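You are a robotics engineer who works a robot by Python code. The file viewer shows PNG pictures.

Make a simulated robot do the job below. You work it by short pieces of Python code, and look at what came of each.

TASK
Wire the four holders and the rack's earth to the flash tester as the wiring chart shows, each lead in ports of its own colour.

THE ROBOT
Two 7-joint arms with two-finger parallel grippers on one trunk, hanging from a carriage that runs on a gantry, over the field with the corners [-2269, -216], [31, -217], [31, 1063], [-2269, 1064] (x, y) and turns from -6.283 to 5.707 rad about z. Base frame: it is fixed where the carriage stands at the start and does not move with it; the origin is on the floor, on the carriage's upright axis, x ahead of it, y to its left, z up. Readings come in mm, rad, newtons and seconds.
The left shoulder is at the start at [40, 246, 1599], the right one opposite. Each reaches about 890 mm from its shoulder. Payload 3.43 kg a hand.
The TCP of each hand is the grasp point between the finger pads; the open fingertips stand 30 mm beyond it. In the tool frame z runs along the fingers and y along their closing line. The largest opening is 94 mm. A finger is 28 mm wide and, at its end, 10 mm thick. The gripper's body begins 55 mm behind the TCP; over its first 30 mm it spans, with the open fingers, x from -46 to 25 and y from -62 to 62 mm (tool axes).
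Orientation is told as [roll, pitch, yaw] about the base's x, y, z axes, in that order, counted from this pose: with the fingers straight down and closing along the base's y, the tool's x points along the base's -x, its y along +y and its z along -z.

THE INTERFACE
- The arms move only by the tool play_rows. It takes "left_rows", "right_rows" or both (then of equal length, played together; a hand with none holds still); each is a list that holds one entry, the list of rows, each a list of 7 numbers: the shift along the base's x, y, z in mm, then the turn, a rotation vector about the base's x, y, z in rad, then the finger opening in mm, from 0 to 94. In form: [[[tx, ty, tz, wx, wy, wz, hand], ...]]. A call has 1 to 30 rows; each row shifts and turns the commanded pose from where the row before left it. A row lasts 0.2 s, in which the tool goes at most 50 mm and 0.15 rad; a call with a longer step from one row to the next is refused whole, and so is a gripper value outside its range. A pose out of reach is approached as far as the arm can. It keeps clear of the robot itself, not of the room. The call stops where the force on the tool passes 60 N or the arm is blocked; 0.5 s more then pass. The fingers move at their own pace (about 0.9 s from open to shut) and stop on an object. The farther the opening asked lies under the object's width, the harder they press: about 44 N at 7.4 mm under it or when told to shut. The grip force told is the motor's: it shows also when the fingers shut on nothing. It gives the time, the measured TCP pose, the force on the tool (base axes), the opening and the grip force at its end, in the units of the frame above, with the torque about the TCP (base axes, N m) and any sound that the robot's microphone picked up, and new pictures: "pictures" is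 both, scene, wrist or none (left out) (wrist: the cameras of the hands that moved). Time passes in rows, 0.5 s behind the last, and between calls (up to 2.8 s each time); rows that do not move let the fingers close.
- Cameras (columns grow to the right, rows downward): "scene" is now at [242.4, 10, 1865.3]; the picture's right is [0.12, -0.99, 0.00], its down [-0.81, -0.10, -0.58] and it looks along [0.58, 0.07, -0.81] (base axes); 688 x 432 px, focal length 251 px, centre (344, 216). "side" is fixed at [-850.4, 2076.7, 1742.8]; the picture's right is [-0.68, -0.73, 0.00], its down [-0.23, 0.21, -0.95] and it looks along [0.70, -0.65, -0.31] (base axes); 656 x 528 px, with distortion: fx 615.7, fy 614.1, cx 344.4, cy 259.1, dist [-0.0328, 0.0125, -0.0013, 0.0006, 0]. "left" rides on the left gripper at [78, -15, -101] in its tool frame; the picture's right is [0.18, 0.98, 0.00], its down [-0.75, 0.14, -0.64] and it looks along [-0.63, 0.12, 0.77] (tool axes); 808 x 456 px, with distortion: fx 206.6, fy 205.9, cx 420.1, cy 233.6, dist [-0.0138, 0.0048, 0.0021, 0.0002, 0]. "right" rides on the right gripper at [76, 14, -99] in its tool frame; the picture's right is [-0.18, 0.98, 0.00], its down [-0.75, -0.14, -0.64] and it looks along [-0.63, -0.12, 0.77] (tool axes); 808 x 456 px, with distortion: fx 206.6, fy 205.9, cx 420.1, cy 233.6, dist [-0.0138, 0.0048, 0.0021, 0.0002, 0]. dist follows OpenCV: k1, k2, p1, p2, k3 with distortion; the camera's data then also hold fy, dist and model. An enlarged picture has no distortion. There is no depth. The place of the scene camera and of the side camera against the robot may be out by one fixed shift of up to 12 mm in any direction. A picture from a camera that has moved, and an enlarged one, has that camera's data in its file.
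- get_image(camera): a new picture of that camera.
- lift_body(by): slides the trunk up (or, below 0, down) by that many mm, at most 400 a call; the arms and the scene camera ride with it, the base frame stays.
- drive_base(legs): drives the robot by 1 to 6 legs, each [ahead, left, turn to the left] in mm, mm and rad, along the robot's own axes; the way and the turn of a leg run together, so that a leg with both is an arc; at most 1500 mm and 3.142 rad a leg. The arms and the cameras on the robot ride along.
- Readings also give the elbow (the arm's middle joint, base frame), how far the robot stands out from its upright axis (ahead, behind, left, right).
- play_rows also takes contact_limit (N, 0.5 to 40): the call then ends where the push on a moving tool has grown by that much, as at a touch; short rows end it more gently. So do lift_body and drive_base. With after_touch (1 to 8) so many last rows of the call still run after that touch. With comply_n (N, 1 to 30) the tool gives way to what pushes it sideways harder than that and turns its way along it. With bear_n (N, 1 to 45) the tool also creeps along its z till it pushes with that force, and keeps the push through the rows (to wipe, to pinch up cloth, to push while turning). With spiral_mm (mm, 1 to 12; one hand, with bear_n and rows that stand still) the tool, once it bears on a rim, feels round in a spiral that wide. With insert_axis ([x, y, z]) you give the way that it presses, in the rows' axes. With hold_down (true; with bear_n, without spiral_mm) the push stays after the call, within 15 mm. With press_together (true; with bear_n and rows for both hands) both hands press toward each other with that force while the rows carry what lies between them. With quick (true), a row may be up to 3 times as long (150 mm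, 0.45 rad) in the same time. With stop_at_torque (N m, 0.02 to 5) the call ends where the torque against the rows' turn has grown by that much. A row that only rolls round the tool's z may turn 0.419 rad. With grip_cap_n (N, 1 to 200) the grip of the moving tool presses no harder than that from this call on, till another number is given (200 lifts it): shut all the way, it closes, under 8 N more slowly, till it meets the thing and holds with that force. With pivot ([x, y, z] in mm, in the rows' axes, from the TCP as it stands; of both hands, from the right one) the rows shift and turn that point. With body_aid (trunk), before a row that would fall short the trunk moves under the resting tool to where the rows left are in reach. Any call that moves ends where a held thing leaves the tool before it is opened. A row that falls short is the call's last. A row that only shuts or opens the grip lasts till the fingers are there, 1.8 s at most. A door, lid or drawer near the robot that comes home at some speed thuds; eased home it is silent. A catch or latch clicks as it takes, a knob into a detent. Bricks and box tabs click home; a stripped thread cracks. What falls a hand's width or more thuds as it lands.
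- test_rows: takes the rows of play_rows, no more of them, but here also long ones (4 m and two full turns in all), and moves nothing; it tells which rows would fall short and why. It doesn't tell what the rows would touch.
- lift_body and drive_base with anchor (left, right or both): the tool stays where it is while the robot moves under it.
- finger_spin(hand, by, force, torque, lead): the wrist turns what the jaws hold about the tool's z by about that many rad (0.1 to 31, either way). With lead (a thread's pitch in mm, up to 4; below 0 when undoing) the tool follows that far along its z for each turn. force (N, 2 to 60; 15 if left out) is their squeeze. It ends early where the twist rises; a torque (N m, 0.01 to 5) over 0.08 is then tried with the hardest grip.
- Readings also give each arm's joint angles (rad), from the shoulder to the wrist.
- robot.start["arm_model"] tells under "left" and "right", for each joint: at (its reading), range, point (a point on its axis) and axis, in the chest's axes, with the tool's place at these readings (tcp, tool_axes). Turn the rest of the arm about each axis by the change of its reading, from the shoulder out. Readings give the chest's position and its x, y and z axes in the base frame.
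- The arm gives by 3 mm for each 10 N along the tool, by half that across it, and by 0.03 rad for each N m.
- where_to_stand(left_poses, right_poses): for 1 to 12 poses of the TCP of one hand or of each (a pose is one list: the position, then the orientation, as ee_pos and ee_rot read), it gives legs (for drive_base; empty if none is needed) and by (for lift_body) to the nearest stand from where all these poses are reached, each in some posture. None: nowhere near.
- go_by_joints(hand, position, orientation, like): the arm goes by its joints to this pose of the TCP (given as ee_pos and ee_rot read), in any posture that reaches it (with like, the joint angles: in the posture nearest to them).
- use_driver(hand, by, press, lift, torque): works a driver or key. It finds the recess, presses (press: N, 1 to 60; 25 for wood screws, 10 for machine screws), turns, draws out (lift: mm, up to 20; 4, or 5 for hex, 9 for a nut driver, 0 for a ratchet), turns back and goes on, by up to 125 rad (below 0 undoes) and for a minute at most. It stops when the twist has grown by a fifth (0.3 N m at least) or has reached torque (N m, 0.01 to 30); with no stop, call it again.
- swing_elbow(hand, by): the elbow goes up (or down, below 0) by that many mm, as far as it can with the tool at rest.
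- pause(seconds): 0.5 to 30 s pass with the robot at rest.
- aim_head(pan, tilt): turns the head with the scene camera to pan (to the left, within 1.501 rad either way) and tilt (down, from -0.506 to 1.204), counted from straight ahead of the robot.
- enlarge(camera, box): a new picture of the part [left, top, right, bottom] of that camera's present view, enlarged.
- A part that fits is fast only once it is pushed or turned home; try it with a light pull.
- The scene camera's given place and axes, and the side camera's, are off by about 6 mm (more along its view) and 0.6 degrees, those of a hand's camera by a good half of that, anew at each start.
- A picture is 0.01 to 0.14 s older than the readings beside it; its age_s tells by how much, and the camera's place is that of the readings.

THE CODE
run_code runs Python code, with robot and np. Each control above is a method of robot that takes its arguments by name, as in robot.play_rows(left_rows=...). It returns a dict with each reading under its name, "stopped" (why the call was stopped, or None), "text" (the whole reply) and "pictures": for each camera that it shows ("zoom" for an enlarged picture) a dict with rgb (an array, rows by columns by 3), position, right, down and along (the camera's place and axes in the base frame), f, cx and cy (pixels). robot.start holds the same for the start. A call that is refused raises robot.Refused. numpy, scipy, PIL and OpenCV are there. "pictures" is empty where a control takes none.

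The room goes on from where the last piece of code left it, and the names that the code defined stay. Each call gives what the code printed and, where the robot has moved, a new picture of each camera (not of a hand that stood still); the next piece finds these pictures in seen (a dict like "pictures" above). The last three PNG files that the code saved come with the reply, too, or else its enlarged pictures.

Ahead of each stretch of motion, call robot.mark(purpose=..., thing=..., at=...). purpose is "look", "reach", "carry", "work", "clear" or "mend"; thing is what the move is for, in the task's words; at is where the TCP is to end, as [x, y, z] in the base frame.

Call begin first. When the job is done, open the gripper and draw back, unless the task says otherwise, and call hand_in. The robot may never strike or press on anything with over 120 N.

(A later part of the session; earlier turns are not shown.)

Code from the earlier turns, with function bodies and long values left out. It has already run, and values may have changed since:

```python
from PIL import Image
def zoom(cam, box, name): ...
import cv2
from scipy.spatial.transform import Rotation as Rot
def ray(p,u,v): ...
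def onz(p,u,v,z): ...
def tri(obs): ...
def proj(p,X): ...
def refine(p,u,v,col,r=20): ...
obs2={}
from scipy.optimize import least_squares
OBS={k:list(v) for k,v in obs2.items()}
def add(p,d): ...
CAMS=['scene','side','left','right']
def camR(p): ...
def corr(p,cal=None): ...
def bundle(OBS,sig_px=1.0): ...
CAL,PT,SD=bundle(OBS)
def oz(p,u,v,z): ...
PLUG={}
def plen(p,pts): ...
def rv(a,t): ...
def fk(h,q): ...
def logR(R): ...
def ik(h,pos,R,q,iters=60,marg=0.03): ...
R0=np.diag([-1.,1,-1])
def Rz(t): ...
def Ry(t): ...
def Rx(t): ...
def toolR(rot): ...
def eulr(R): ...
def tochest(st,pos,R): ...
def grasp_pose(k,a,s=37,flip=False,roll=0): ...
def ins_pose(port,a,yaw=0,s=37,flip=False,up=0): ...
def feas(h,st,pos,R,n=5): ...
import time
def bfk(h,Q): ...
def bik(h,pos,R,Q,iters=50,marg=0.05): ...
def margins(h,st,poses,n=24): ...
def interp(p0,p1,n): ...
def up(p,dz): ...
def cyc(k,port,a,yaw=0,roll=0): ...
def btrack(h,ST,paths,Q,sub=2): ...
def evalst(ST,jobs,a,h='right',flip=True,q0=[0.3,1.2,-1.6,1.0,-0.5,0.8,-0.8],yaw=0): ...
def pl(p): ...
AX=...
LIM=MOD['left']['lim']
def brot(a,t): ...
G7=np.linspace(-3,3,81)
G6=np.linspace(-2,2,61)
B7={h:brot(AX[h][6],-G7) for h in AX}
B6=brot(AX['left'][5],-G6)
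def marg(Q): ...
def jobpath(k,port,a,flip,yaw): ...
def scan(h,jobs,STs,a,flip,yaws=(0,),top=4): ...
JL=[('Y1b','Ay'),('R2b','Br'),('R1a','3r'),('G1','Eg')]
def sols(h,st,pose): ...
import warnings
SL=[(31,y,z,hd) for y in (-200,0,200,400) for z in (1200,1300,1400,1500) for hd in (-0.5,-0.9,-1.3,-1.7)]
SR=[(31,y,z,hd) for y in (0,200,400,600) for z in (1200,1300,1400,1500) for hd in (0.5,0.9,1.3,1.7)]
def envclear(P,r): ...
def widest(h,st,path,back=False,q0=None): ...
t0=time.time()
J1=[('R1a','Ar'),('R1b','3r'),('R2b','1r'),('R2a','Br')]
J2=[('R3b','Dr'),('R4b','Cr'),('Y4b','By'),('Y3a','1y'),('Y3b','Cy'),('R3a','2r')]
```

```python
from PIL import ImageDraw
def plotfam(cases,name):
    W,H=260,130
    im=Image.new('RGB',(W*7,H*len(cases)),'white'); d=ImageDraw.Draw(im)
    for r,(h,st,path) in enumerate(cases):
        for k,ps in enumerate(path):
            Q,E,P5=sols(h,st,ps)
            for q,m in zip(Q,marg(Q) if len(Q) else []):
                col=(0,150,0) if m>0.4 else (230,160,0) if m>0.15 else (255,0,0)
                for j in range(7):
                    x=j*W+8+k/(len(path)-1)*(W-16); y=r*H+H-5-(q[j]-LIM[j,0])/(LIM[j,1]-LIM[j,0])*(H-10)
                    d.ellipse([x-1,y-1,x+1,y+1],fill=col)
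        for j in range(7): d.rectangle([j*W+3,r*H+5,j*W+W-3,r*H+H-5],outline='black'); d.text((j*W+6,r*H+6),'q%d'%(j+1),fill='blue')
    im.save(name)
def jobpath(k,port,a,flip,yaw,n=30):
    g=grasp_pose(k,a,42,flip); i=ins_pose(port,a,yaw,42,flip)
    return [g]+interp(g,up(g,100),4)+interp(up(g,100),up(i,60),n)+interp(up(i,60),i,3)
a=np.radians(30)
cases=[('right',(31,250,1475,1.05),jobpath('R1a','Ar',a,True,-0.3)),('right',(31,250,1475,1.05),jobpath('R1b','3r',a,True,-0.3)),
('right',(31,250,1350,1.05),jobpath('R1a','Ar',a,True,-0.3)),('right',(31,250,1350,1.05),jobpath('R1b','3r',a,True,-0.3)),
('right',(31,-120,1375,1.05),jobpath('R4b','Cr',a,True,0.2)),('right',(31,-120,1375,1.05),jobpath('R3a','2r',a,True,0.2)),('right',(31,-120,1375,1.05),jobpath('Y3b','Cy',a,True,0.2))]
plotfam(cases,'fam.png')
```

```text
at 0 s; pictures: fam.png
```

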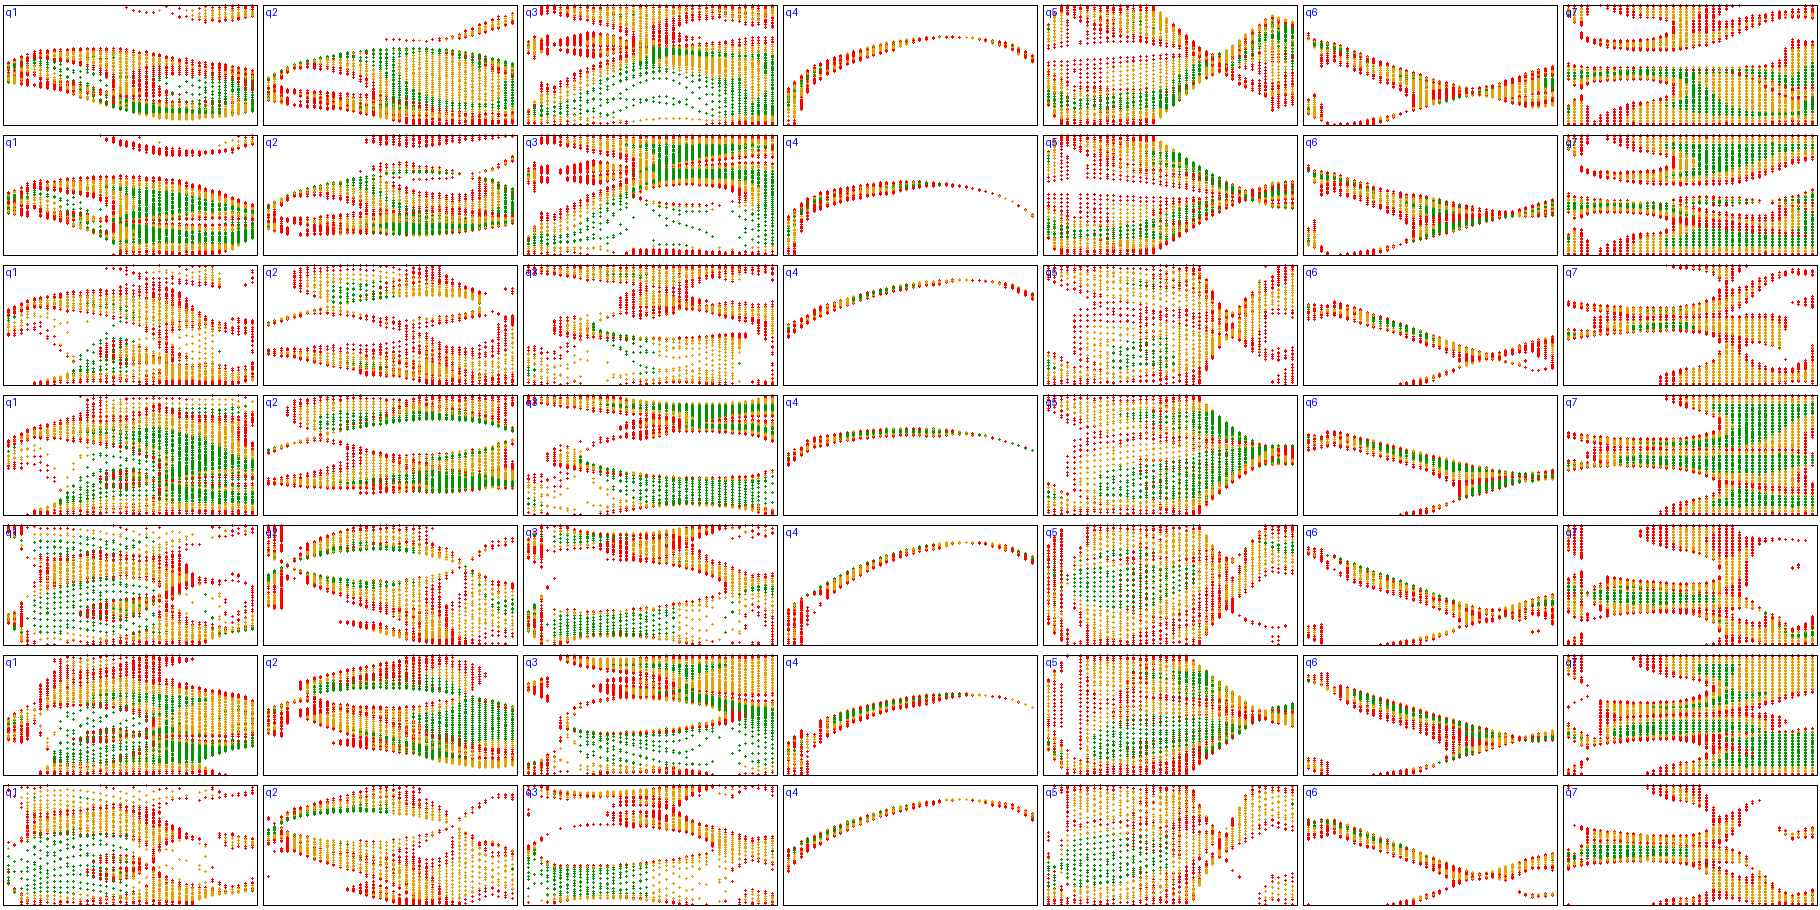

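```python
ST=dict(robot.start); LOG=[]
def upd(r,show=True):
    ST.update({k:v for k,v in r.items() if k not in('pictures',)}); LOG.append(r)
    for c,p in r.get('pictures',{}).items(): p['cam']=c
    if show: print('t',r.get('clock'),'stop',r['stopped'],'pos',r.get('right_ee_pos'),'rot',r.get('right_ee_rot'),'F',r.get('right_contact_force'),'w',r.get('right_gripper_width'),r.get('right_gripper_force'),'\n  q',r.get('right_joint angles'),'chest',r.get('chest position'))
    return r
def cur(): return np.array(ST['right_ee_pos'],float),toolR(ST['right_ee_rot'])
a=np.radians(30)
g=grasp_pose('R2b',a,42,True)
robot.mark(purpose='reach',thing='red lead',at=[float(x) for x in g[0]])
D=Rz(-1.05)@np.array([29.,245,0])
r=upd(robot.drive_base(legs=[[0,0,1.05],[float(D[0]),float(D[1]),0]])); print(r['text'])
r=upd(robot.lift_body(by=-145)); 
r=upd(robot.aim_head(pan=-1.25,tilt=0.95)); print(r['text'])
```

```text
t 4.6 stop None pos [656.9, 221.7, 1118.3] rot [-0.001, 0.0, 1.041] F [-0.3, 0.3, -0.8] w 94.0 0.1 
  q [-0.302, 1.335, -0.152, 1.655, -1.129, -0.262, 1.578] chest [30.1, 242.5, 1597.4]
clock: 4.6
left_ee_pos: [-216.9, 914.9, 1121.5]
left_ee_rot: [0.0, -0.001, 1.041]
left_contact_force: [0.7, -0.1, 0.7]
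left_wrist_torque: [-0.01, 0.0, -0.01]
left_gripper_width: 93.8
left_gripper_force: 0.1
left_joint angles: [0.312, 0.22, 0.618, 1.321, -0.072, -1.7, -0.581]
left_elbow: [-176.7, 554.4, 1292.8]
right_ee_pos: [656.9, 221.7, 1118.3]
right_ee_rot: [-0.001, 0.0, 1.041]
right_contact_force: [-0.3, 0.3, -0.8]
right_wrist_torque: [0.01, 0.01, -0.02]
right_gripper_width: 94.0
right_gripper_force: 0.1
right_joint angles: [-0.302, 1.335, -0.152, 1.655, -1.129, -0.262, 1.578]
right_elbow: [547.7, -11.0, 1510.1]
trunk travel left (down, up): [-752.0, 29.0]
robot x, y, heading: [27.8, 243.4, 1.043]
stands out: [509.0, 94.0, 615.0, 639.0]
chest position: [30.1, 242.5, 1597.4]
chest axes: [[0.5063, 0.8623, 0.0002], [-0.8623, 0.5063, 0.0001], [0.0, -0.0002, 1.0]]
head pan, tilt: [0.12, 0.951]
t 7.0 stop None pos [657.8, 222.1, 973.6] rot [-0.001, 0.0, 1.041] F [-0.3, -0.4, 0.2] w 94.0 0.1 
  q [-0.302, 1.332, -0.148, 1.655, -1.131, -0.265, 1.576] chest [30.0, 241.9, 1453.9]
t 8.9 stop None pos [657.9, 222.0, 973.3] rot [-0.001, 0.0, 1.041] F [-0.1, 0.6, 0.5] w 94.0 0.2 
  q [-0.302, 1.33, -0.148, 1.653, -1.131, -0.265, 1.574] chest [30.1, 241.9, 1453.9]
clock: 8.9
left_ee_pos: [-217.0, 915.1, 977.2]
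left_ee_rot: [0.0, -0.001, 1.041]
left_contact_force: [-0.2, -0.2, 0.0]
left_wrist_torque: [0.0, 0.01, 0.0]
left_gripper_width: 93.8
left_gripper_force: 0.1
left_joint angles: [0.311, 0.22, 0.62, 1.321, -0.077, -1.7, -0.576]
left_elbow: [-178.4, 556.2, 1152.9]
right_ee_pos: [657.9, 222.0, 973.3]
right_ee_rot: [-0.001, 0.0, 1.041]
right_contact_force: [-0.1, 0.6, 0.5]
right_wrist_torque: [0.0, -0.03, 0.02]
right_gripper_width: 94.0
right_gripper_force: 0.2
right_joint angles: [-0.302, 1.33, -0.148, 1.653, -1.131, -0.265, 1.574]
right_elbow: [548.0, -10.2, 1363.0]
trunk travel left (down, up): [-607.0, 174.0]
robot x, y, heading: [29.2, 242.2, 1.043]
stands out: [509.0, 94.0, 615.0, 639.0]
chest position: [30.1, 241.9, 1453.9]
chest axes: [[0.5064, 0.8623, 0.0], [-0.8623, 0.5064, 0.0], [0.0, 0.0, 1.0]]
head pan, tilt: [-1.25, 0.951]
at 9 s; pictures: scene, right, left, side
```

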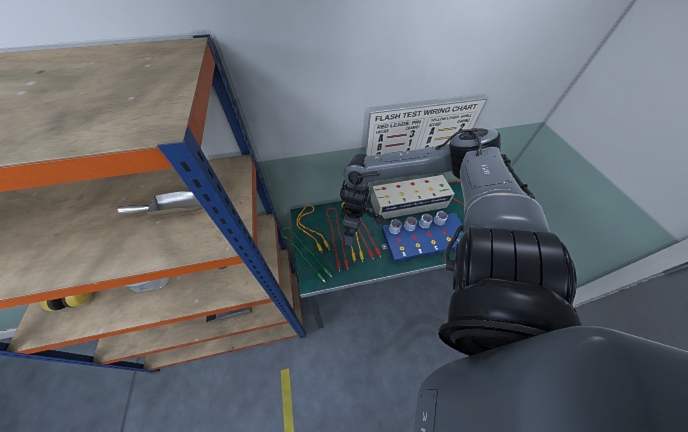

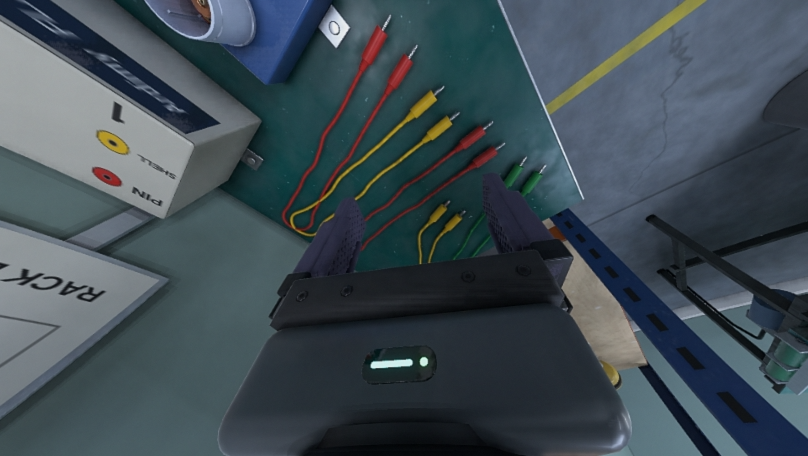

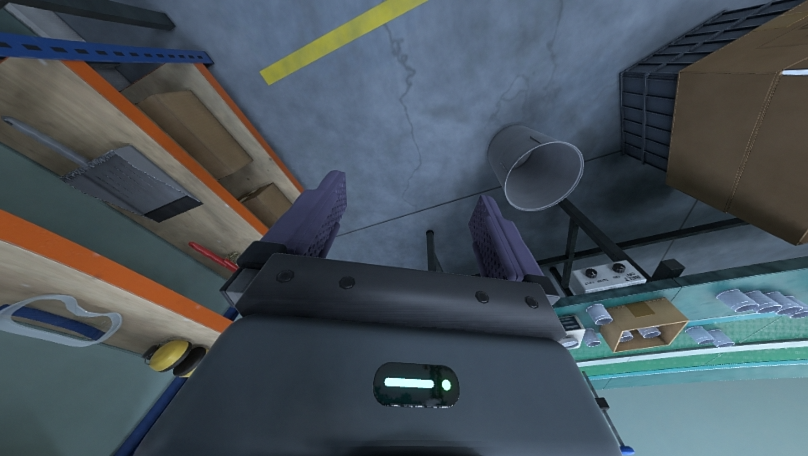

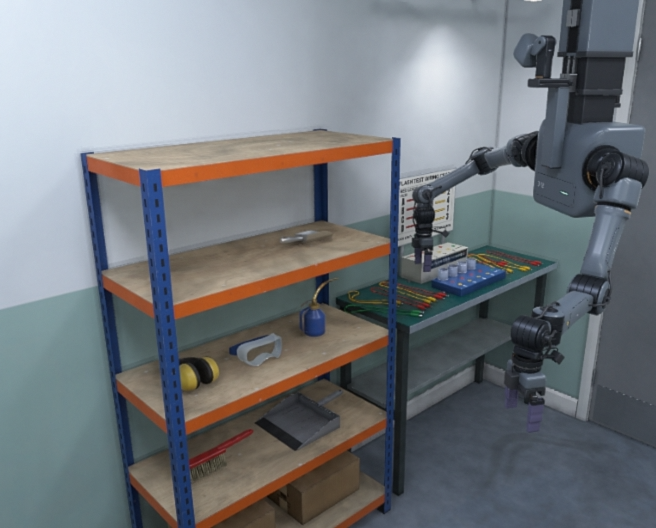

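```python
def zoom(cam, box, name=None):
    r = robot.enlarge(camera=cam, box=[float(x) for x in box])
    p = r['pictures']['zoom']; p['cam']=cam
    if name: Image.fromarray(p['rgb']).save(name)
    return p
y1=zoom('right',[330,0,570,215],'y1.png')
y2=zoom('scene',[365,168,480,262],'y2.png')
y3=zoom('scene',[290,222,405,294],'y3.png')
y4=zoom('right',[60,110,200,200])
```

```text
at 9 s; pictures: y1.png, y2.png, y3.png
```

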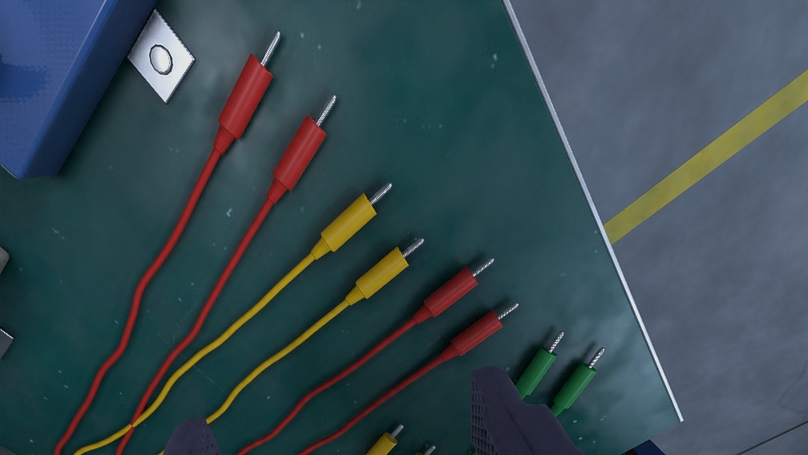

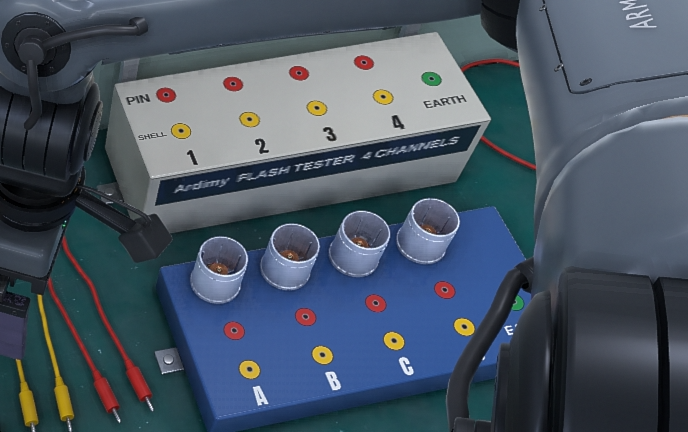

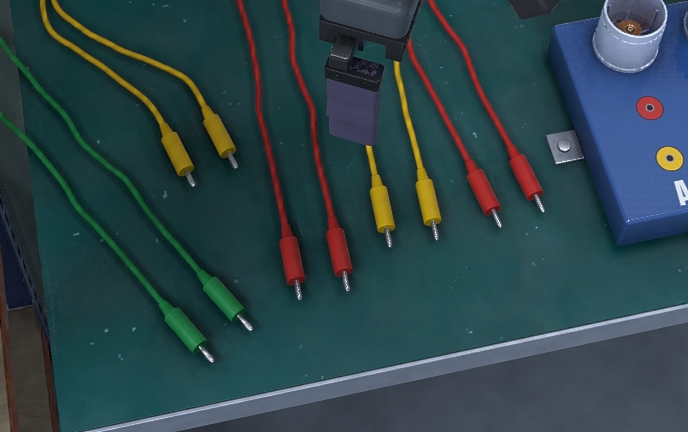

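```python
def projN(p,X):
    c=(np.asarray(X,float)-p['position'])@np.array([p['right'],p['down'],p['along']]).T
    x=c[...,0]/c[...,2]; y=c[...,1]/c[...,2]
    if p.get('dist') is not None:
        k1,k2,p1,p2,k3=p['dist']; r2=x*x+y*y; s=1+k1*r2+k2*r2*r2+k3*r2**3
        x,y=x*s+2*p1*x*y+p2*(r2+2*x*x),y*s+p1*(r2+2*y*y)+2*p2*x*y
    return np.stack([p['cx']+p['f']*x,p['cy']+p.get('fy',p['f'])*y],-1)
proj=projN
def rectify(p,c,hx,hy,res,raw=False):
    # top view: up = +x, left = +y
    xs=np.arange(hx,-hx-1e-6,-res); ys=np.arange(hy,-hy-1e-6,-res)
    X=np.stack(np.broadcast_arrays(c[0]+xs[:,None],c[1]+ys[None],c[2]),-1)
    uv=(projN(p if raw else corr(p),X)-0.5).astype(np.float32)
    return cv2.remap(p['rgb'],uv[...,0],uv[...,1],cv2.INTER_CUBIC),X
def cmask(im,col):
    f=im.astype(float)+4; R,G,B=f[...,0],f[...,1],f[...,2]; s=R+G+B
    if col=='r': return np.clip(((R-np.maximum(G,B))/s-0.05)/0.12,0,1)*np.clip((0.72-G/R)/0.1,0,1)
    if col=='y': return np.clip(((np.minimum(R,G)-B)/s-0.07)/0.12,0,1)
    return np.clip(((G-np.maximum(R,B))/s-0.06)/0.08,0,1)
def findport(p,k):
    im,X=rectify(p,PT[k],16,16,0.25); m=(cmask(im,k[1])>0.5).astype(np.uint8)
    n,lab,stt,cen=cv2.connectedComponentsWithStats(m)
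    if n<2: return None
    i=1+stt[1:,4].argmax(); h=cv2.convexHull(np.argwhere(lab==i)[:,::-1].astype(np.int32)); M=cv2.moments(h)
    if M['m00']<100: return None
    (cx,cy),rr=cv2.minEnclosingCircle(h); r=np.sqrt(M['m00']/np.pi)*0.25; fill=stt[i,4]/M['m00']
    P=PT[k]+np.array([16-M['m01']/M['m00']*0.25,16-M['m10']/M['m00']*0.25,0])
    return P,r,rr*0.25,fill
PORTS=list(obs2)
def addports(p,show=True):
    for k in PORTS:
        cp=corr(p)
        if (PT[k]-cp['position'])@cp['along']<30: continue
        u,v=projN(cp,PT[k])
        if not(5<u<p['rgb'].shape[1]-5 and 5<v<p['rgb'].shape[0]-5): continue
        o=findport(p,k)
        if o is None: continue
        ok=7.6<o[1]<10.3 and o[2]<o[1]*1.08 and o[3]>0.7
        if show: print(k,o[0]-PT[k],np.array(o[1:]),ok)
        if ok: OBS[k].append((p,)+tuple(projN(cp,o[0])))
addports(y2);addports(y4)
add(y1,dict(R2b=(279,32),R2a=(335,96),Y2b=(391,184),Y2a=(423,239),R1b=(494,259),R1a=(518,304),G2=(562,332),G1=(604,348),Y1b=(402,425)))
add(y3,dict(R2b=(543,212),R2a=(500,227),Y2b=(436,240),Y2a=(390,247),R1b=(348,291),R1a=(299,300),G2=(253,330),G1=(213,361),Y1b=(236,167)))
from scipy.sparse import lil_matrix
def bundle(show=True):
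    keys=list(OBS); X0=np.array([PT[k] if k in PT else tri(OBS[k])[0] for k in keys])
    sg={'scene':(7,8),'side':(7,8),'left':(2.5,5),'right':(2.5,5)}
    pics={};views={}
    for ik_,k in enumerate(keys):
        for p,u,v in OBS[k]:
            pics.setdefault(id(p),(p,[]))[1].append((ik_,u,v,1.0 if k in PORTS else 2.0))
            views.setdefault((p['cam'],)+tuple(np.round(p['position'],1)),len(views))
    nv=len(views); sc=np.array([1,1,1,1e-3,1e-3,1e-3])
    groups=[([i for i,k in enumerate(keys) if k in PORTS and k[0] in 'ABCDE'],0.1),([i for i,k in enumerate(keys) if k in PORTS and k[0] in '1234T'],0.1),([i for i,k in enumerate(keys) if k not in PORTS and k[0] in 'RYG'],0.5)]
    pl_=[(p,np.array(o),CAMS.index(p['cam']),views[(p['cam'],)+tuple(np.round(p['position'],1))],camR(p)) for p,o in pics.values()]
    def f(x):
        C=x[:24].reshape(4,6); V=x[24:24+6*nv].reshape(nv,6); P=x[24+6*nv:].reshape(-1,3); r=[]
        for p,o,ic,iv,R in pl_:
            d=(C[ic]+V[iv])*sc; R2=R@cv2.Rodrigues(d[3:])[0]
            q=dict(p); q['position']=p['position']+R@d[:3]; q['right'],q['down'],q['along']=R2.T
            r.append(((projN(q,P[o[:,0].astype(int)])-o[:,1:3])/o[:,3:4]).ravel())
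        for i,c in enumerate(CAMS): r+=[C[i,:3]/sg[c][0],C[i,3:]/sg[c][1]]
        r+=[(V[:,:3]/0.6).ravel(),(V[:,3:]/1.0).ravel()]
        for grp,s in groups: z=P[grp,2]; r.append((z-z.mean())/s)
        return np.concatenate(r)
    x0=np.r_[np.concatenate([CAL[c]/sc for c in CAMS]),np.zeros(6*nv),X0.ravel()]
    s=least_squares(f,x0,loss='soft_l1',f_scale=2,max_nfev=15)
    sd=np.sqrt(np.diag(np.linalg.inv(s.jac.T@s.jac)))
    for i,c in enumerate(CAMS):
        CAL[c]=s.x[6*i:6*i+6]*sc
        if show: print(c,s.x[6*i:6*i+6],sd[6*i:6*i+6])
    PT.update(dict(zip(keys,s.x[24+6*nv:].reshape(-1,3)))); SD.update(dict(zip(keys,sd[24+6*nv:].reshape(-1,3))))
    if show: print('rms',np.sqrt(np.mean(s.fun**2)),'views\n',s.x[24:24+6*nv].reshape(nv,6))
bundle()
for k in PT: print(k,PT[k],SD[k])
```

```text
Ay [ 0.12 -0.71  0.  ] [8.74 8.91 0.87] True
By [ 0.22 -0.59  0.  ] [8.88 9.13 0.88] True
Cy [ 0.21 -0.58  0.  ] [8.93 9.13 0.89] True
Dy [ 0.16 -0.59  0.  ] [9.   9.29 0.9 ] True
Eg [-1.94 -2.91  0.  ] [6.11 8.11 0.82] False
Ar [ 0.25 -0.71  0.  ] [8.85 8.99 0.9 ] True
Br [ 0.24 -0.57  0.  ] [8.91 9.04 0.9 ] True
Cr [ 0.31 -0.57  0.  ] [8.94 9.1  0.91] True
Dr [ 0.31 -0.56  0.  ] [8.98 9.13 0.91] True
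1y [ 0.44 -0.97  0.  ] [9.28 9.55 0.92] True
2y [ 0.28 -0.98  0.  ] [9.21 9.4  0.93] True
3y [ 0.01 -0.71  0.  ] [9.23 9.46 0.95] True
4y [ 0.25 -0.69  0.  ] [9.23 9.43 0.93] True
Tg [ 0.16 -0.71  0.  ] [8.84 9.07 0.87] True
1r [ 0.4  -0.97  0.  ] [9.12 9.27 0.93] True
2r [ 0.25 -0.94  0.  ] [9.13 9.28 0.93] True
3r [ 0.34 -0.89  0.  ] [9.16 9.29 0.94] True
4r [ 0.17 -0.79  0.  ] [9.17 9.32 0.94] True
1y [2.57 4.79 0.  ] [9.   9.2  0.91] True
1r [2.13 4.77 0.  ] [9.   9.19 0.91] True
scene [-1.16 -3.16 -6.95 -3.01  7.22 -0.46] [3.15 3.34 2.41 2.94 2.79 1.94]
side [-1.4   0.22  4.82  2.03  5.4   4.32] [4.8  4.65 5.67 2.08 2.21 2.54]
left [ 5.52 -1.    2.4  -2.63  4.67  2.13] [1.76 1.77 2.12 2.55 2.37 2.15]
right [ 0.46 -1.05 -3.9  -0.73 -1.44  2.36] [1.63 1.79 2.21 2.2  1.73 1.74]
rms 0.3562442166823194 views
 [[ 0.07 -0.11 -0.07  0.22  0.35 -0.1 ]
 [ 0.03  0.2   0.05 -0.25 -0.06  0.06]
 [ 0.23 -0.06  0.13 -0.1   0.17  0.08]
 [-0.01  0.    0.03  0.03  0.08  0.07]
 [-0.08  0.09  0.02 -0.27 -0.24  0.09]
 [ 0.   -0.28 -0.23  0.22  0.01  0.04]]
Ay [607.33  29.27 828.76] [1.76 1.66 2.43]
By [607.35 -38.94 828.76] [1.81 1.67 2.43]
Cy [ 607.52 -107.    828.76] [1.86 1.69 2.43]
Dy [ 607.66 -175.14  828.76] [1.93 1.74 2.43]
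Eg [ 622.66 -231.26  828.76] [2.03 1.81 2.43]
Ar [647.25  29.32 828.76] [1.83 1.71 2.43]
Br [647.42 -38.89 828.76] [1.87 1.72 2.43]
Cr [ 647.55 -106.96  828.75] [1.93 1.75 2.43]
Dr [ 647.67 -174.98  828.75] [1.99 1.79 2.43]
1y [830.66  29.8  892.79] [2.11 1.95 2.49]
2y [830.77 -38.38 892.79] [2.16 1.98 2.49]
3y [ 831.01 -106.61  892.78] [2.21 2.   2.5 ]
4y [ 830.94 -174.65  892.78] [2.26 2.03 2.5 ]
Tg [ 843.15 -230.57  892.78] [2.36 2.13 2.5 ]
1r [876.63  29.89 892.78] [2.23 2.02 2.49]
2r [876.96 -38.3  892.78] [2.3  2.05 2.5 ]
3r [ 877.04 -106.39  892.78] [2.3  2.07 2.5 ]
4r [ 877.23 -174.47  892.78] [2.36 2.1  2.5 ]
G1 [544.11 354.15 799.1 ] [1.66 1.7  2.49]
G2 [559.99 326.08 799.06] [1.68 1.71 2.49]
Y1b [677.49 314.76 799.2 ] [1.96 1.93 2.5 ]
R1a [573.68 291.09 799.17] [1.7  1.7  2.49]
R1b [573.87 258.37 798.67] [1.71 1.69 2.49]
Y2a [597.81 224.43 799.19] [1.72 1.69 2.48]
Y2b [596.19 192.43 799.17] [1.72 1.68 2.48]
R2a [595.78 147.91 799.29] [1.73 1.66 2.48]
R2b [600.7  116.18 799.18] [1.76 1.69 2.48]
R3a [ 653.07 -403.04  799.08] [2.38 2.05 2.5 ]
R3b [ 655.36 -434.54  799.06] [2.43 2.1  2.5 ]
Y4b [ 538.5  -442.83  799.09] [2.16 1.96 2.5 ]
R4a [ 547.05 -524.4   799.07] [2.29 2.1  2.5 ]
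R4b [ 545.53 -556.5   799.12] [2.33 2.15 2.5 ]
FL [518.15 454.69 791.62] [2.21 2.22 3.64]
FR [ 519.58 -645.43  793.67] [2.94 2.52 3.72]
at 9 s; pictures: none, as the robot has not moved
```

```python
def rowsof(p0,poses,ws):
    rows=[];c=p0
    for p,w in zip(poses,ws):
        rows.append([float(x) for x in np.r_[p[0]-c[0],Rot.from_matrix(p[1]@c[1].T).as_rotvec(),w]]); c=p
    return rows
def smooth(way,vmax=42,wmax=0.135,blend=1.2,ease=(0.45,0.3)):
    # way: poses, first is the start; rounds the corners, returns poses row by row
    dense=[way[0]]
    for A,B in zip(way[:-1],way[1:]):
        L=max(np.linalg.norm(B[0]-A[0])/vmax,np.linalg.norm(Rot.from_matrix(B[1]@A[1].T).as_rotvec())/wmax)
        n=max(1,int(np.ceil(L*20))); w=Rot.from_matrix(B[1]@A[1].T).as_rotvec(); t=np.linspace(0,1,n+1)[1:]
        Rs=Rot.from_rotvec(t[:,None]*w).as_matrix()@A[1]
        dense+=[(A[0]+(B[0]-A[0])*tt,R) for tt,R in zip(t,Rs)]
    P=np.array([d[0] for d in dense]); Qq=Rot.from_matrix(np.array([d[1] for d in dense])).as_quat()
    for i in range(1,len(Qq)):
        if Qq[i]@Qq[i-1]<0: Qq[i]*=-1
    X=np.c_[P,Qq]; n=len(X); k=int(blend*20); Y=X.copy()
    for i in range(n):
        r=min(k,i,n-1-i); Y[i]=X[i-r:i+r+1].mean(0)
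    RR=Rot.from_quat(Y[:,3:]); ds=np.maximum(np.linalg.norm(np.diff(Y[:,:3],axis=0),axis=1)/vmax,(RR[1:]*RR[:-1].inv()).magnitude()/wmax)
    s=np.r_[0,np.cumsum(ds)]; m=1
    while True:
        j=np.arange(m); wts=np.minimum(1,np.minimum(ease[0]*(j+1),ease[1]*(m-j)))
        if wts.sum()>=s[-1]: break
        m+=1
    si=np.cumsum(wts)/wts.sum()*s[-1]
    Z=np.array([np.interp(si,s,Y[:,c]) for c in range(7)]).T
    return [(z[:3],Rot.from_quat(z[3:]).as_matrix()) for z in Z]
def test(way,w=24,p0=None):
    p0=cur() if p0 is None else p0
    r=robot.test_rows(right_rows=[rowsof(p0,way,[w]*len(way))]); return r['text']
for k in ['G1','G2','Y1b','R1a','R1b','Y2a','Y2b','R2a','R2b','R3a','R3b','Y4b','R4a','R4b']:
    d=PLUG[k][1]; PLUG[k]=(np.r_[PT[k][:2],799.1],d)
ZP=799.1
def ins_pose(port,a,yaw=0,s=42,flip=True,up=0):
    R=Rz(yaw)@Ry(a-np.pi/2)@R0
    C=PT[port]+np.array([0,0,s-14+up])+Rz(yaw)@np.array([5.,0,0])
    pos=C+14*R[:,0]-30*R[:,2]
    if flip: R=R@Rz(np.pi)
    return pos,R
t0=time.time()
g=grasp_pose('R2b',a,42,True); g2=grasp_pose('R2a',a,42,True)
print(test([up(g,45),g]),time.time()-t0)
for yaw in (-0.6,-0.3,0):
    i=ins_pose('1r',a,yaw); i2=ins_pose('Br',a,yaw)
    print(yaw,test([up(g,45),g,up(g,120),up(i,60),i,up(i,70),up(g2,120),g2,up(g2,100),up(i2,60),i2]),time.time()-t0)
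```

```text
every row is in reach 0.21917104721069336
-0.6 every row is in reach 1.5541796684265137
-0.3 every row is in reach 2.748392343521118
0 every row is in reach 4.581985950469971
at 9 s; pictures: scene, side
```

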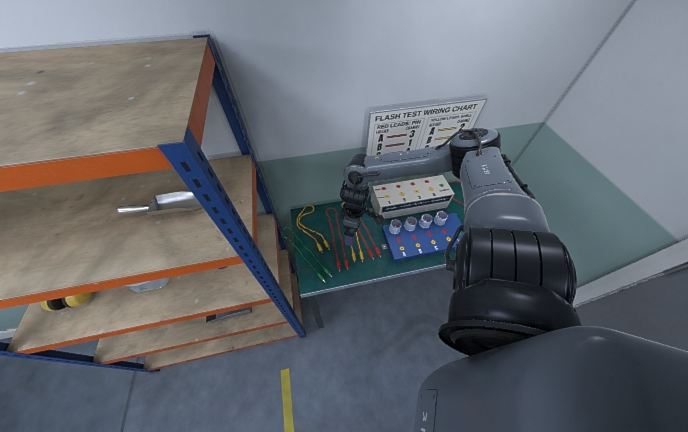

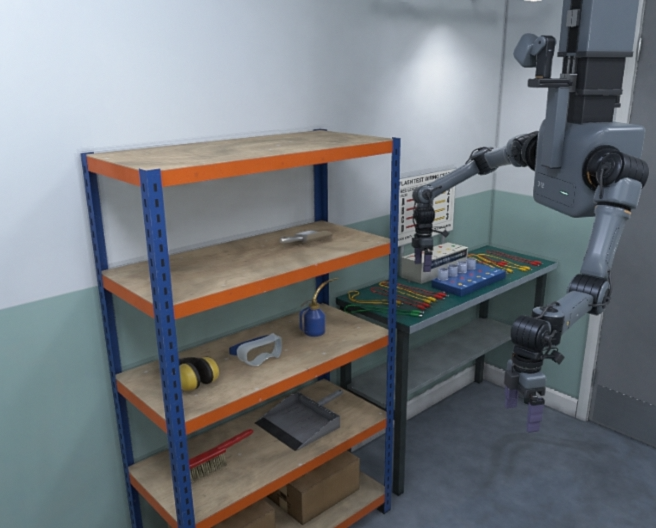

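```python
def play(poses,w,**kw):
    ws=w if isinstance(w,(list,np.ndarray)) else [w]*len(poses)
    rows=rowsof(cur(),poses,ws)
    return upd(robot.play_rows(right_rows=[rows],**kw))
def err(p):
    c=cur(); return c[0]-p[0],Rot.from_matrix(c[1]@p[1].T).as_rotvec()*1000
h=up(g,35)
ps=smooth([cur(),(h[0]+[0,25,35],h[1]),h]); print(len(ps))
print(test(ps))
r=play(ps,23); print(err(h))
w1=zoom('right',[300,60,540,260],'w1.png')
u,v=projN(corr(robot.get_image(camera='scene')['pictures']['scene']|{'cam':'scene'}),g[0])
w2=zoom('scene',[u-57,v-45,u+58,v+27],'w2.png')
```

```text
20
every row is in reach
t 13.3 stop None pos [644.2, 123.0, 862.3] rot [0.001, -0.524, -3.015] F [0.4, 0.6, -0.7] w 23.5 0.1 
  q [0.571, 1.018, -1.382, 0.595, -1.264, 0.487, -1.211] chest [30.1, 241.8, 1453.6]
(array([-0.98,  0.89,  0.22]), array([-0.91,  0.29, -5.44]))
at 13 s; pictures: scene, right, side, w1.png, w2.png
```

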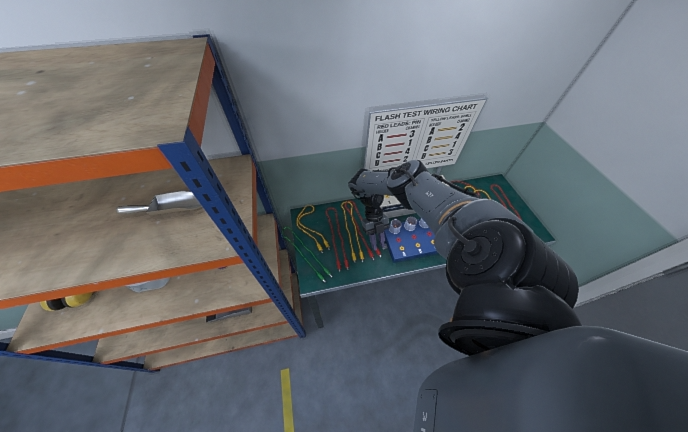

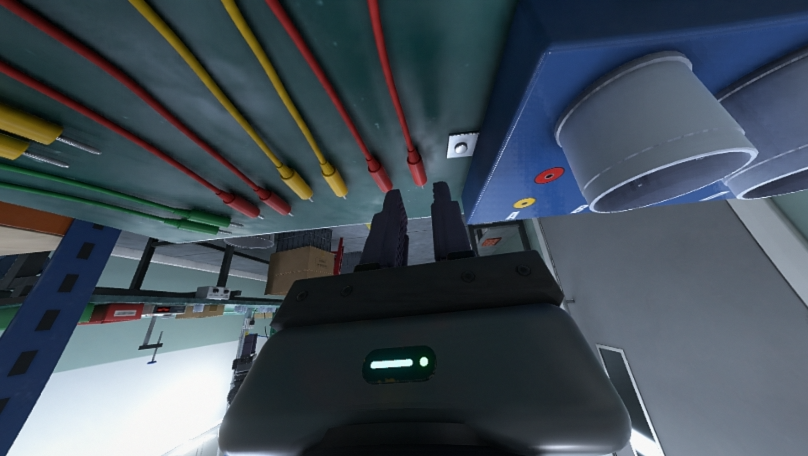

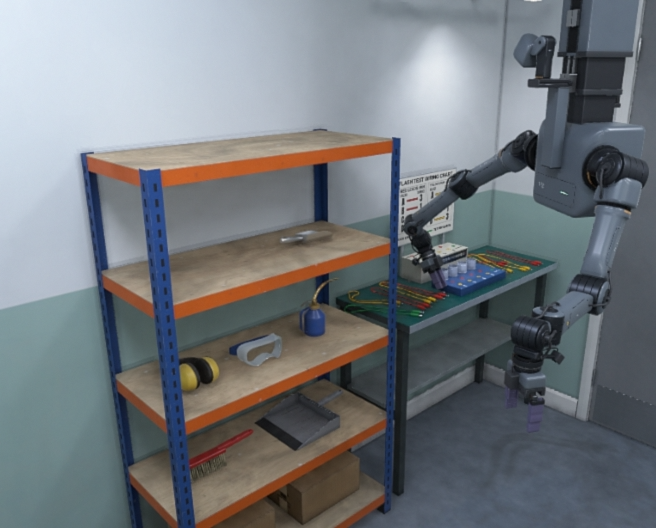

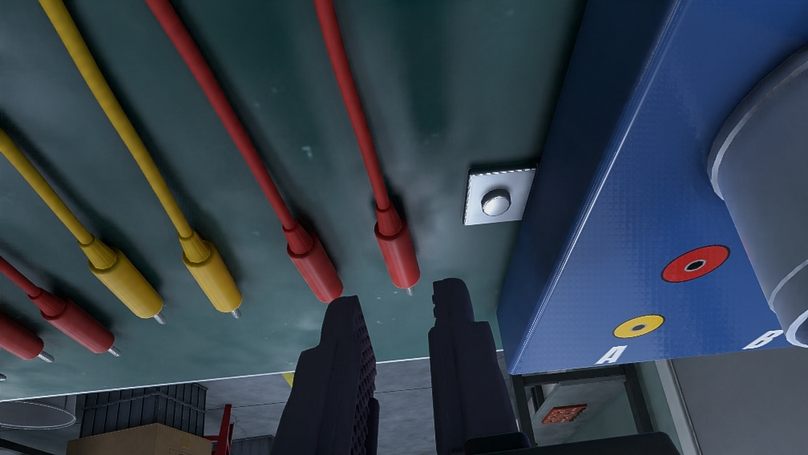

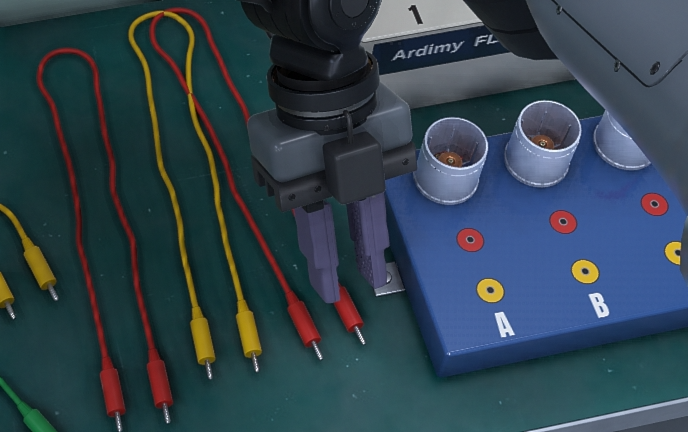

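```python
addports(w1);addports(w2)
add(w1,dict(R2b=(411,295),Y2b=(238,317),Y2a=(164,323),R1b=(119,356),R1a=(52,361)))
add(w2,dict(R2b=(363,343),R2a=(321,359),Y2b=(257,372),Y2a=(210,378),R1b=(167,422),Y1b=(57,300)))
bundle()
for k in ('Ar','1r','R2b','R2a'): print(k,PT[k],SD[k])
def plugpts(tip,d):
    n1=np.cross(d,[0.3,0.5,0.8]); n1/=np.linalg.norm(n1); n2=np.cross(d,n1); t=np.linspace(0,2*np.pi,24,endpoint=False)[:,None]
    circ=lambda s,r: tip+d*s+r*(np.cos(t)*n1+np.sin(t)*n2)
    return [np.r_[circ(0.7,2),circ(14,2)],np.r_[circ(14,6.5),circ(44,6.5)],np.r_[circ(44,4),circ(53,2.8)]]
def overlay(p,name,plugs=(),fingers=True,pts=(),scale=2,crop=None):
    cp=corr(p); im=cv2.resize(p['rgb'],None,fx=scale,fy=scale,interpolation=cv2.INTER_CUBIC)
    im=(255*(im/255.)**0.7).astype(np.uint8)
    def poly(X,col,hull=False):
        uv=((projN(cp,X)*scale-0.5)*16).astype(np.int32)
        if hull: uv=cv2.convexHull(uv)
        cv2.polylines(im,[uv],True,col,1,cv2.LINE_AA,4)
    for tip,d in plugs:
        for X in plugpts(tip,d): poly(X,(0,255,255),True)
    if fingers:
        pos,R=cur(); w=ST['right_gripper_width']/2
        for s in (1,-1):
            poly(pos+np.array([[14,s*w,30],[-14,s*w,30],[-14,s*(w+10),30],[14,s*(w+10),30]])@R.T,(0,255,0))
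            poly(pos+np.array([[14,s*w,30],[-14,s*w,30],[-14,s*w,0],[14,s*w,0]])@R.T,(0,255,0))
    for P in pts:
        t=np.linspace(0,2*np.pi,32)[:,None]
        for rr in (2,9): poly(P+rr*np.c_[np.cos(t),np.sin(t),0*t],(255,0,255))
    if crop: im=im[crop[1]*scale:crop[3]*scale,crop[0]*scale:crop[2]*scale]
    Image.fromarray(im).save(name)
pls=[(PT[k],PLUG[k][1]) for k in ('R2b','R2a','Y2b')]
overlay(w1,'o1.png',pls,pts=[PT['Ar'],PT['Ay']],scale=3,crop=(170,180,520,400))
overlay(w2,'o2.png',pls,pts=[PT['Ar'],PT['Ay']],scale=4,crop=(220,210,520,380))
```

```text
Ay [-11.13  -6.15   0.  ] [7.25 9.12 0.85] False
Ar [-10.21  -5.72   0.  ] [8.08 9.43 0.88] False
Ay [ 0.66 -0.71  0.  ] [8.88 9.08 0.88] True
By [ 0.73 -0.65  0.  ] [9.   9.16 0.89] True
Cy [2.01 1.94 0.  ] [7.12 9.17 0.84] False
Ar [ 0.76 -0.65  0.  ] [8.95 9.06 0.9 ] True
Br [ 0.7  -0.61  0.  ] [9.01 9.15 0.9 ] True
Cr [ 0.66 -0.61  0.  ] [9.01 9.12 0.9 ] True
scene [ 0.07 -2.63 -7.33 -3.5   8.03  0.03] [2.91 3.28 2.47 2.89 2.66 1.66]
side [-0.42 -0.42  5.3   2.09  5.97  4.37] [4.64 4.51 5.34 2.06 2.03 2.46]
left [ 3.82 -1.86  1.22 -2.6   4.09  2.43] [1.26 1.83 1.88 2.5  2.14 2.06]
right [-0.19 -3.43 -6.38 -1.61 -2.83  3.29] [0.79 1.92 1.59 2.19 1.42 1.49]
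rms 0.4272445349542959 views
 [[-0.02 -0.04 -0.15  0.    0.13  0.02]
 [-0.12  0.77  0.23 -0.61 -0.34  0.1 ]
 [ 0.16 -0.1   0.06 -0.1   0.06  0.18]
 [ 0.01 -0.02  0.06  0.04  0.13  0.13]
 [ 0.   -0.01  0.04  0.05 -0.03  0.01]
 [ 0.04  0.04  0.06 -0.12  0.03  0.07]
 [ 0.55  0.22  0.05 -0.12  0.7  -0.24]
 [-0.37 -1.78 -0.55  0.73 -0.47  0.25]]
Ar [645.49  27.5  829.69] [1.08 0.74 2.25]
1r [874.5   27.78 893.68] [1.27 0.89 2.39]
R2b [598.93 114.58 800.25] [1.03 0.71 2.26]
R2a [594.19 146.   800.14] [1.05 0.77 2.28]
at 13 s; pictures: o1.png, o2.png
```

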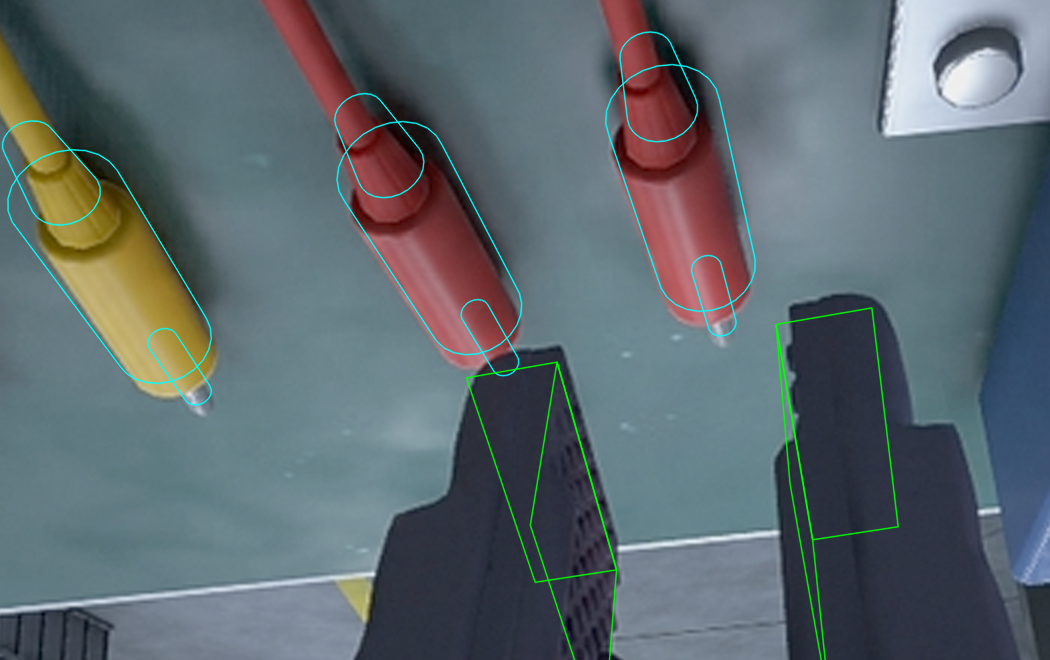

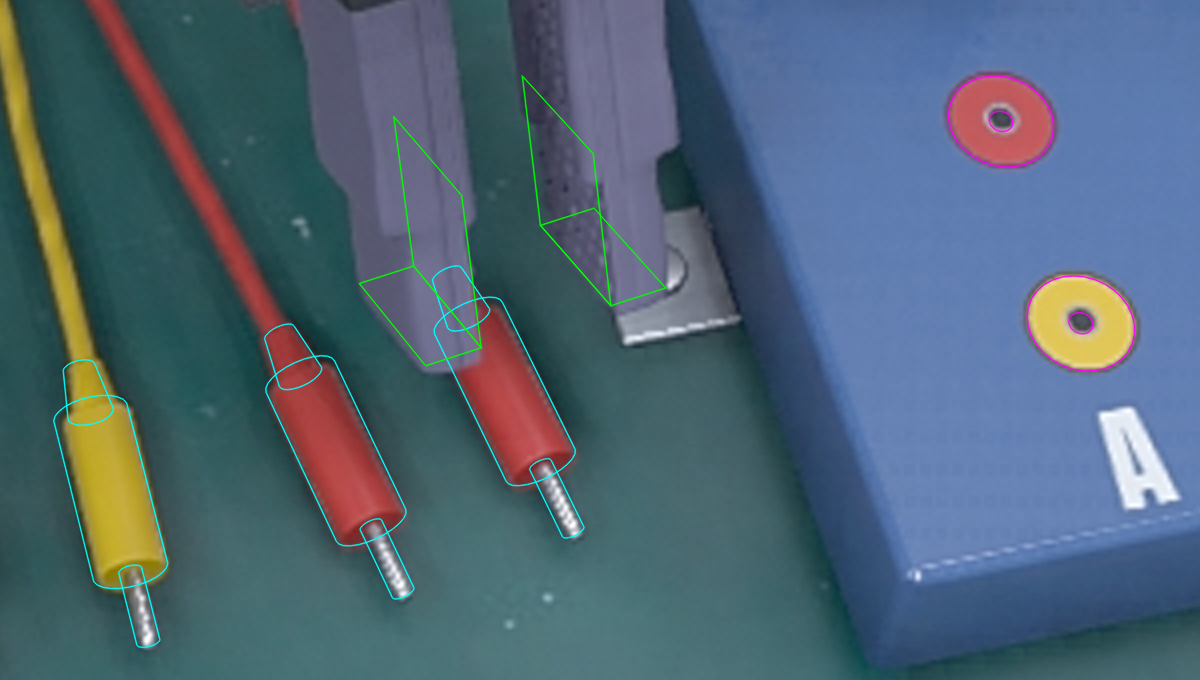

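```python
addports(w1)
bundle()
for k in ('Ar','1r','R2b','R2a'): print(k,PT[k],SD[k])
w3=zoom('right',[375,165,475,235])
overlay(w3,'o1.png',[(PT[k],PLUG[k][1]) for k in ('R2b','R2a','Y2b')],scale=1)
sv=dict(ST); ST.update({k:LOG[2][k] for k in ('right_ee_pos','right_ee_rot','right_gripper_width')})
overlay(y1,'o2.png',[(PT[k],PLUG[k][1]) for k in ('R2b','R2a','Y2b','R1a','G1')],scale=2,crop=(130,20,650,455))
ST.update(sv)
```

```text
Ay [-4.47 -0.96  0.  ] [8.67 8.94 0.85] True
Ar [-4.15 -0.68  0.  ] [9.15 9.29 0.9 ] True
scene [ 0.33 -2.36 -7.34 -3.53  8.07  0.41] [2.9  3.23 2.46 2.86 2.65 1.61]
side [-0.35 -0.66  5.64  2.1   6.19  4.66] [4.61 4.44 5.33 2.04 2.02 2.45]
left [ 3.67 -1.97  1.04 -2.58  3.75  2.78] [1.23 1.83 1.83 2.49 2.12 2.04]
right [ 0.29 -3.52 -6.93 -1.46 -3.07  3.44] [0.65 1.91 1.51 2.02 1.42 1.35]
rms 0.4113993055518401 views
 [[-0.04 -0.01 -0.13 -0.07  0.03  0.02]
 [-0.26  0.64  0.23 -0.5  -0.52  0.12]
 [ 0.16 -0.11  0.05 -0.09  0.07  0.16]
 [-0.   -0.02  0.06  0.03  0.12  0.12]
 [ 0.01 -0.02  0.02  0.11  0.02  0.01]
 [ 0.05  0.03  0.06 -0.09  0.06  0.05]
 [-0.1  -1.25 -0.78  0.56 -0.18  0.21]
 [ 0.41  0.13  0.18 -0.06  0.57 -0.18]]
Ar [644.8   27.56 829.96] [0.88 0.64 2.19]
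1r [873.88  27.55 893.92] [1.07 0.83 2.34]
R2b [598.49 114.28 800.43] [0.91 0.69 2.24]
R2a [593.69 145.85 800.39] [0.9  0.73 2.24]
at 13 s; pictures: o1.png, o2.png
```

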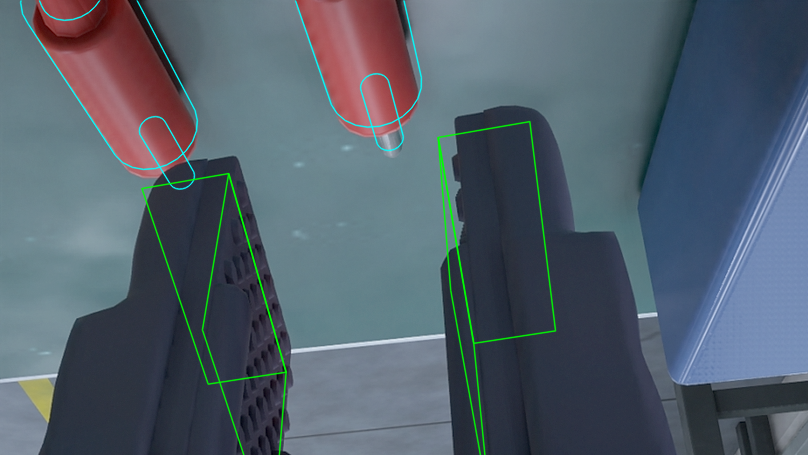

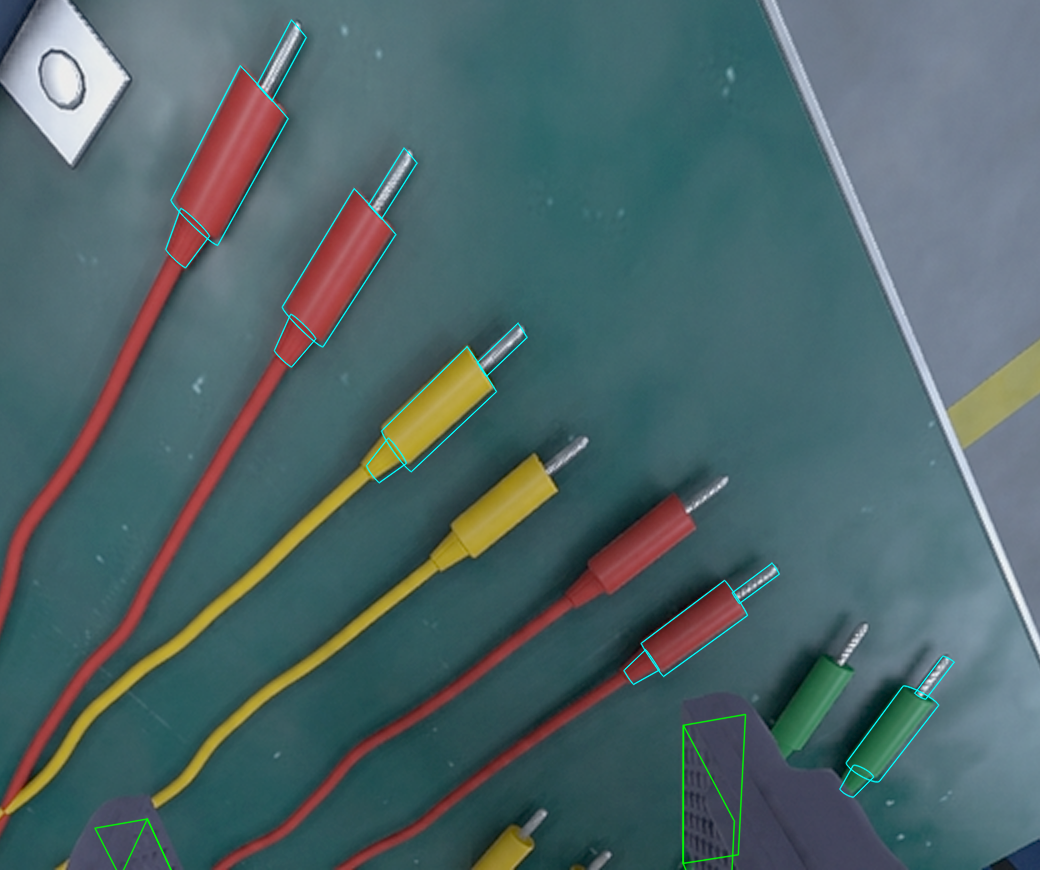

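```python
for k in PLUG:
    if k in PT: PLUG[k]=(np.r_[PT[k][:2],800.4],PLUG[k][1])
g=grasp_pose('R2b',a,42,True)
c=cur(); print(g[0],c[0])
zs=[30,25,20,15,11,8,6,4.5,3.5,2.5,1.7,0.9,0.1,-0.7,-1.5,-2.3,-3.1,-3.9,-4.7,-5.5]
ps=[up(g,z) for z in zs]
r=play(ps,23,contact_limit=3); print(r['text']); print(err(g))
w1=zoom('right',[350,130,490,230],'w1.png')
```

```text
[642.97 120.21 828.38] [644.2 123.  862.3]
t 16.1 stop stopped in row 12 (right hand): the force on the tool changed by as much as was asked; the commanded pose now lies on the row's line, as far along as the tool got pos [642.6, 118.6, 832.1] rot [0.0, -0.525, -3.006] F [0.3, 0.6, 0.5] w 23.5 0.0 
  q [0.628, 0.876, -1.707, 0.401, -1.124, 0.742, -1.161] chest [29.7, 241.9, 1452.2]
clock: 16.1
left_ee_pos: [-217.3, 913.8, 976.0]
left_ee_rot: [0.0, -0.001, 1.041]
left_contact_force: [0.1, -0.7, 0.2]
left_wrist_torque: [-0.02, 0.01, 0.02]
left_gripper_width: 93.8
left_gripper_force: 0.0
left_joint angles: [0.311, 0.22, 0.62, 1.323, -0.077, -1.702, -0.576]
left_elbow: [-179.9, 552.5, 1151.7]
right_ee_pos: [642.6, 118.6, 832.1]
right_ee_rot: [0.0, -0.525, -3.006]
right_contact_force: [0.3, 0.6, 0.5]
right_wrist_torque: [-0.02, 0.01, -0.02]
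right_gripper_width: 23.5
right_gripper_force: 0.0
right_joint angles: [0.628, 0.876, -1.707, 0.401, -1.124, 0.742, -1.161]
right_elbow: [537.5, 149.7, 1255.4]
right joints allow a turn about the tool's z of: [4.189, -2.618]
trunk travel left (down, up): [-606.0, 175.0]
robot x, y, heading: [29.2, 242.2, 1.043]
stands out: [509.0, 94.0, 615.0, 728.0]
chest position: [29.7, 241.9, 1452.2]
chest axes: [[0.5064, 0.8623, 0.0], [-0.8623, 0.5064, 0.0], [0.0, 0.0, 1.0]]
head pan, tilt: [-1.25, 0.951]
stopped in row 12 (right hand): the force on the tool changed by as much as was asked; the commanded pose now lies on the row's line, as far along as the tool got
(array([-0.37, -1.61,  3.72]), array([-0.19,  1.39,  3.06]))
at 16 s; pictures: scene, right, side, w1.png
```

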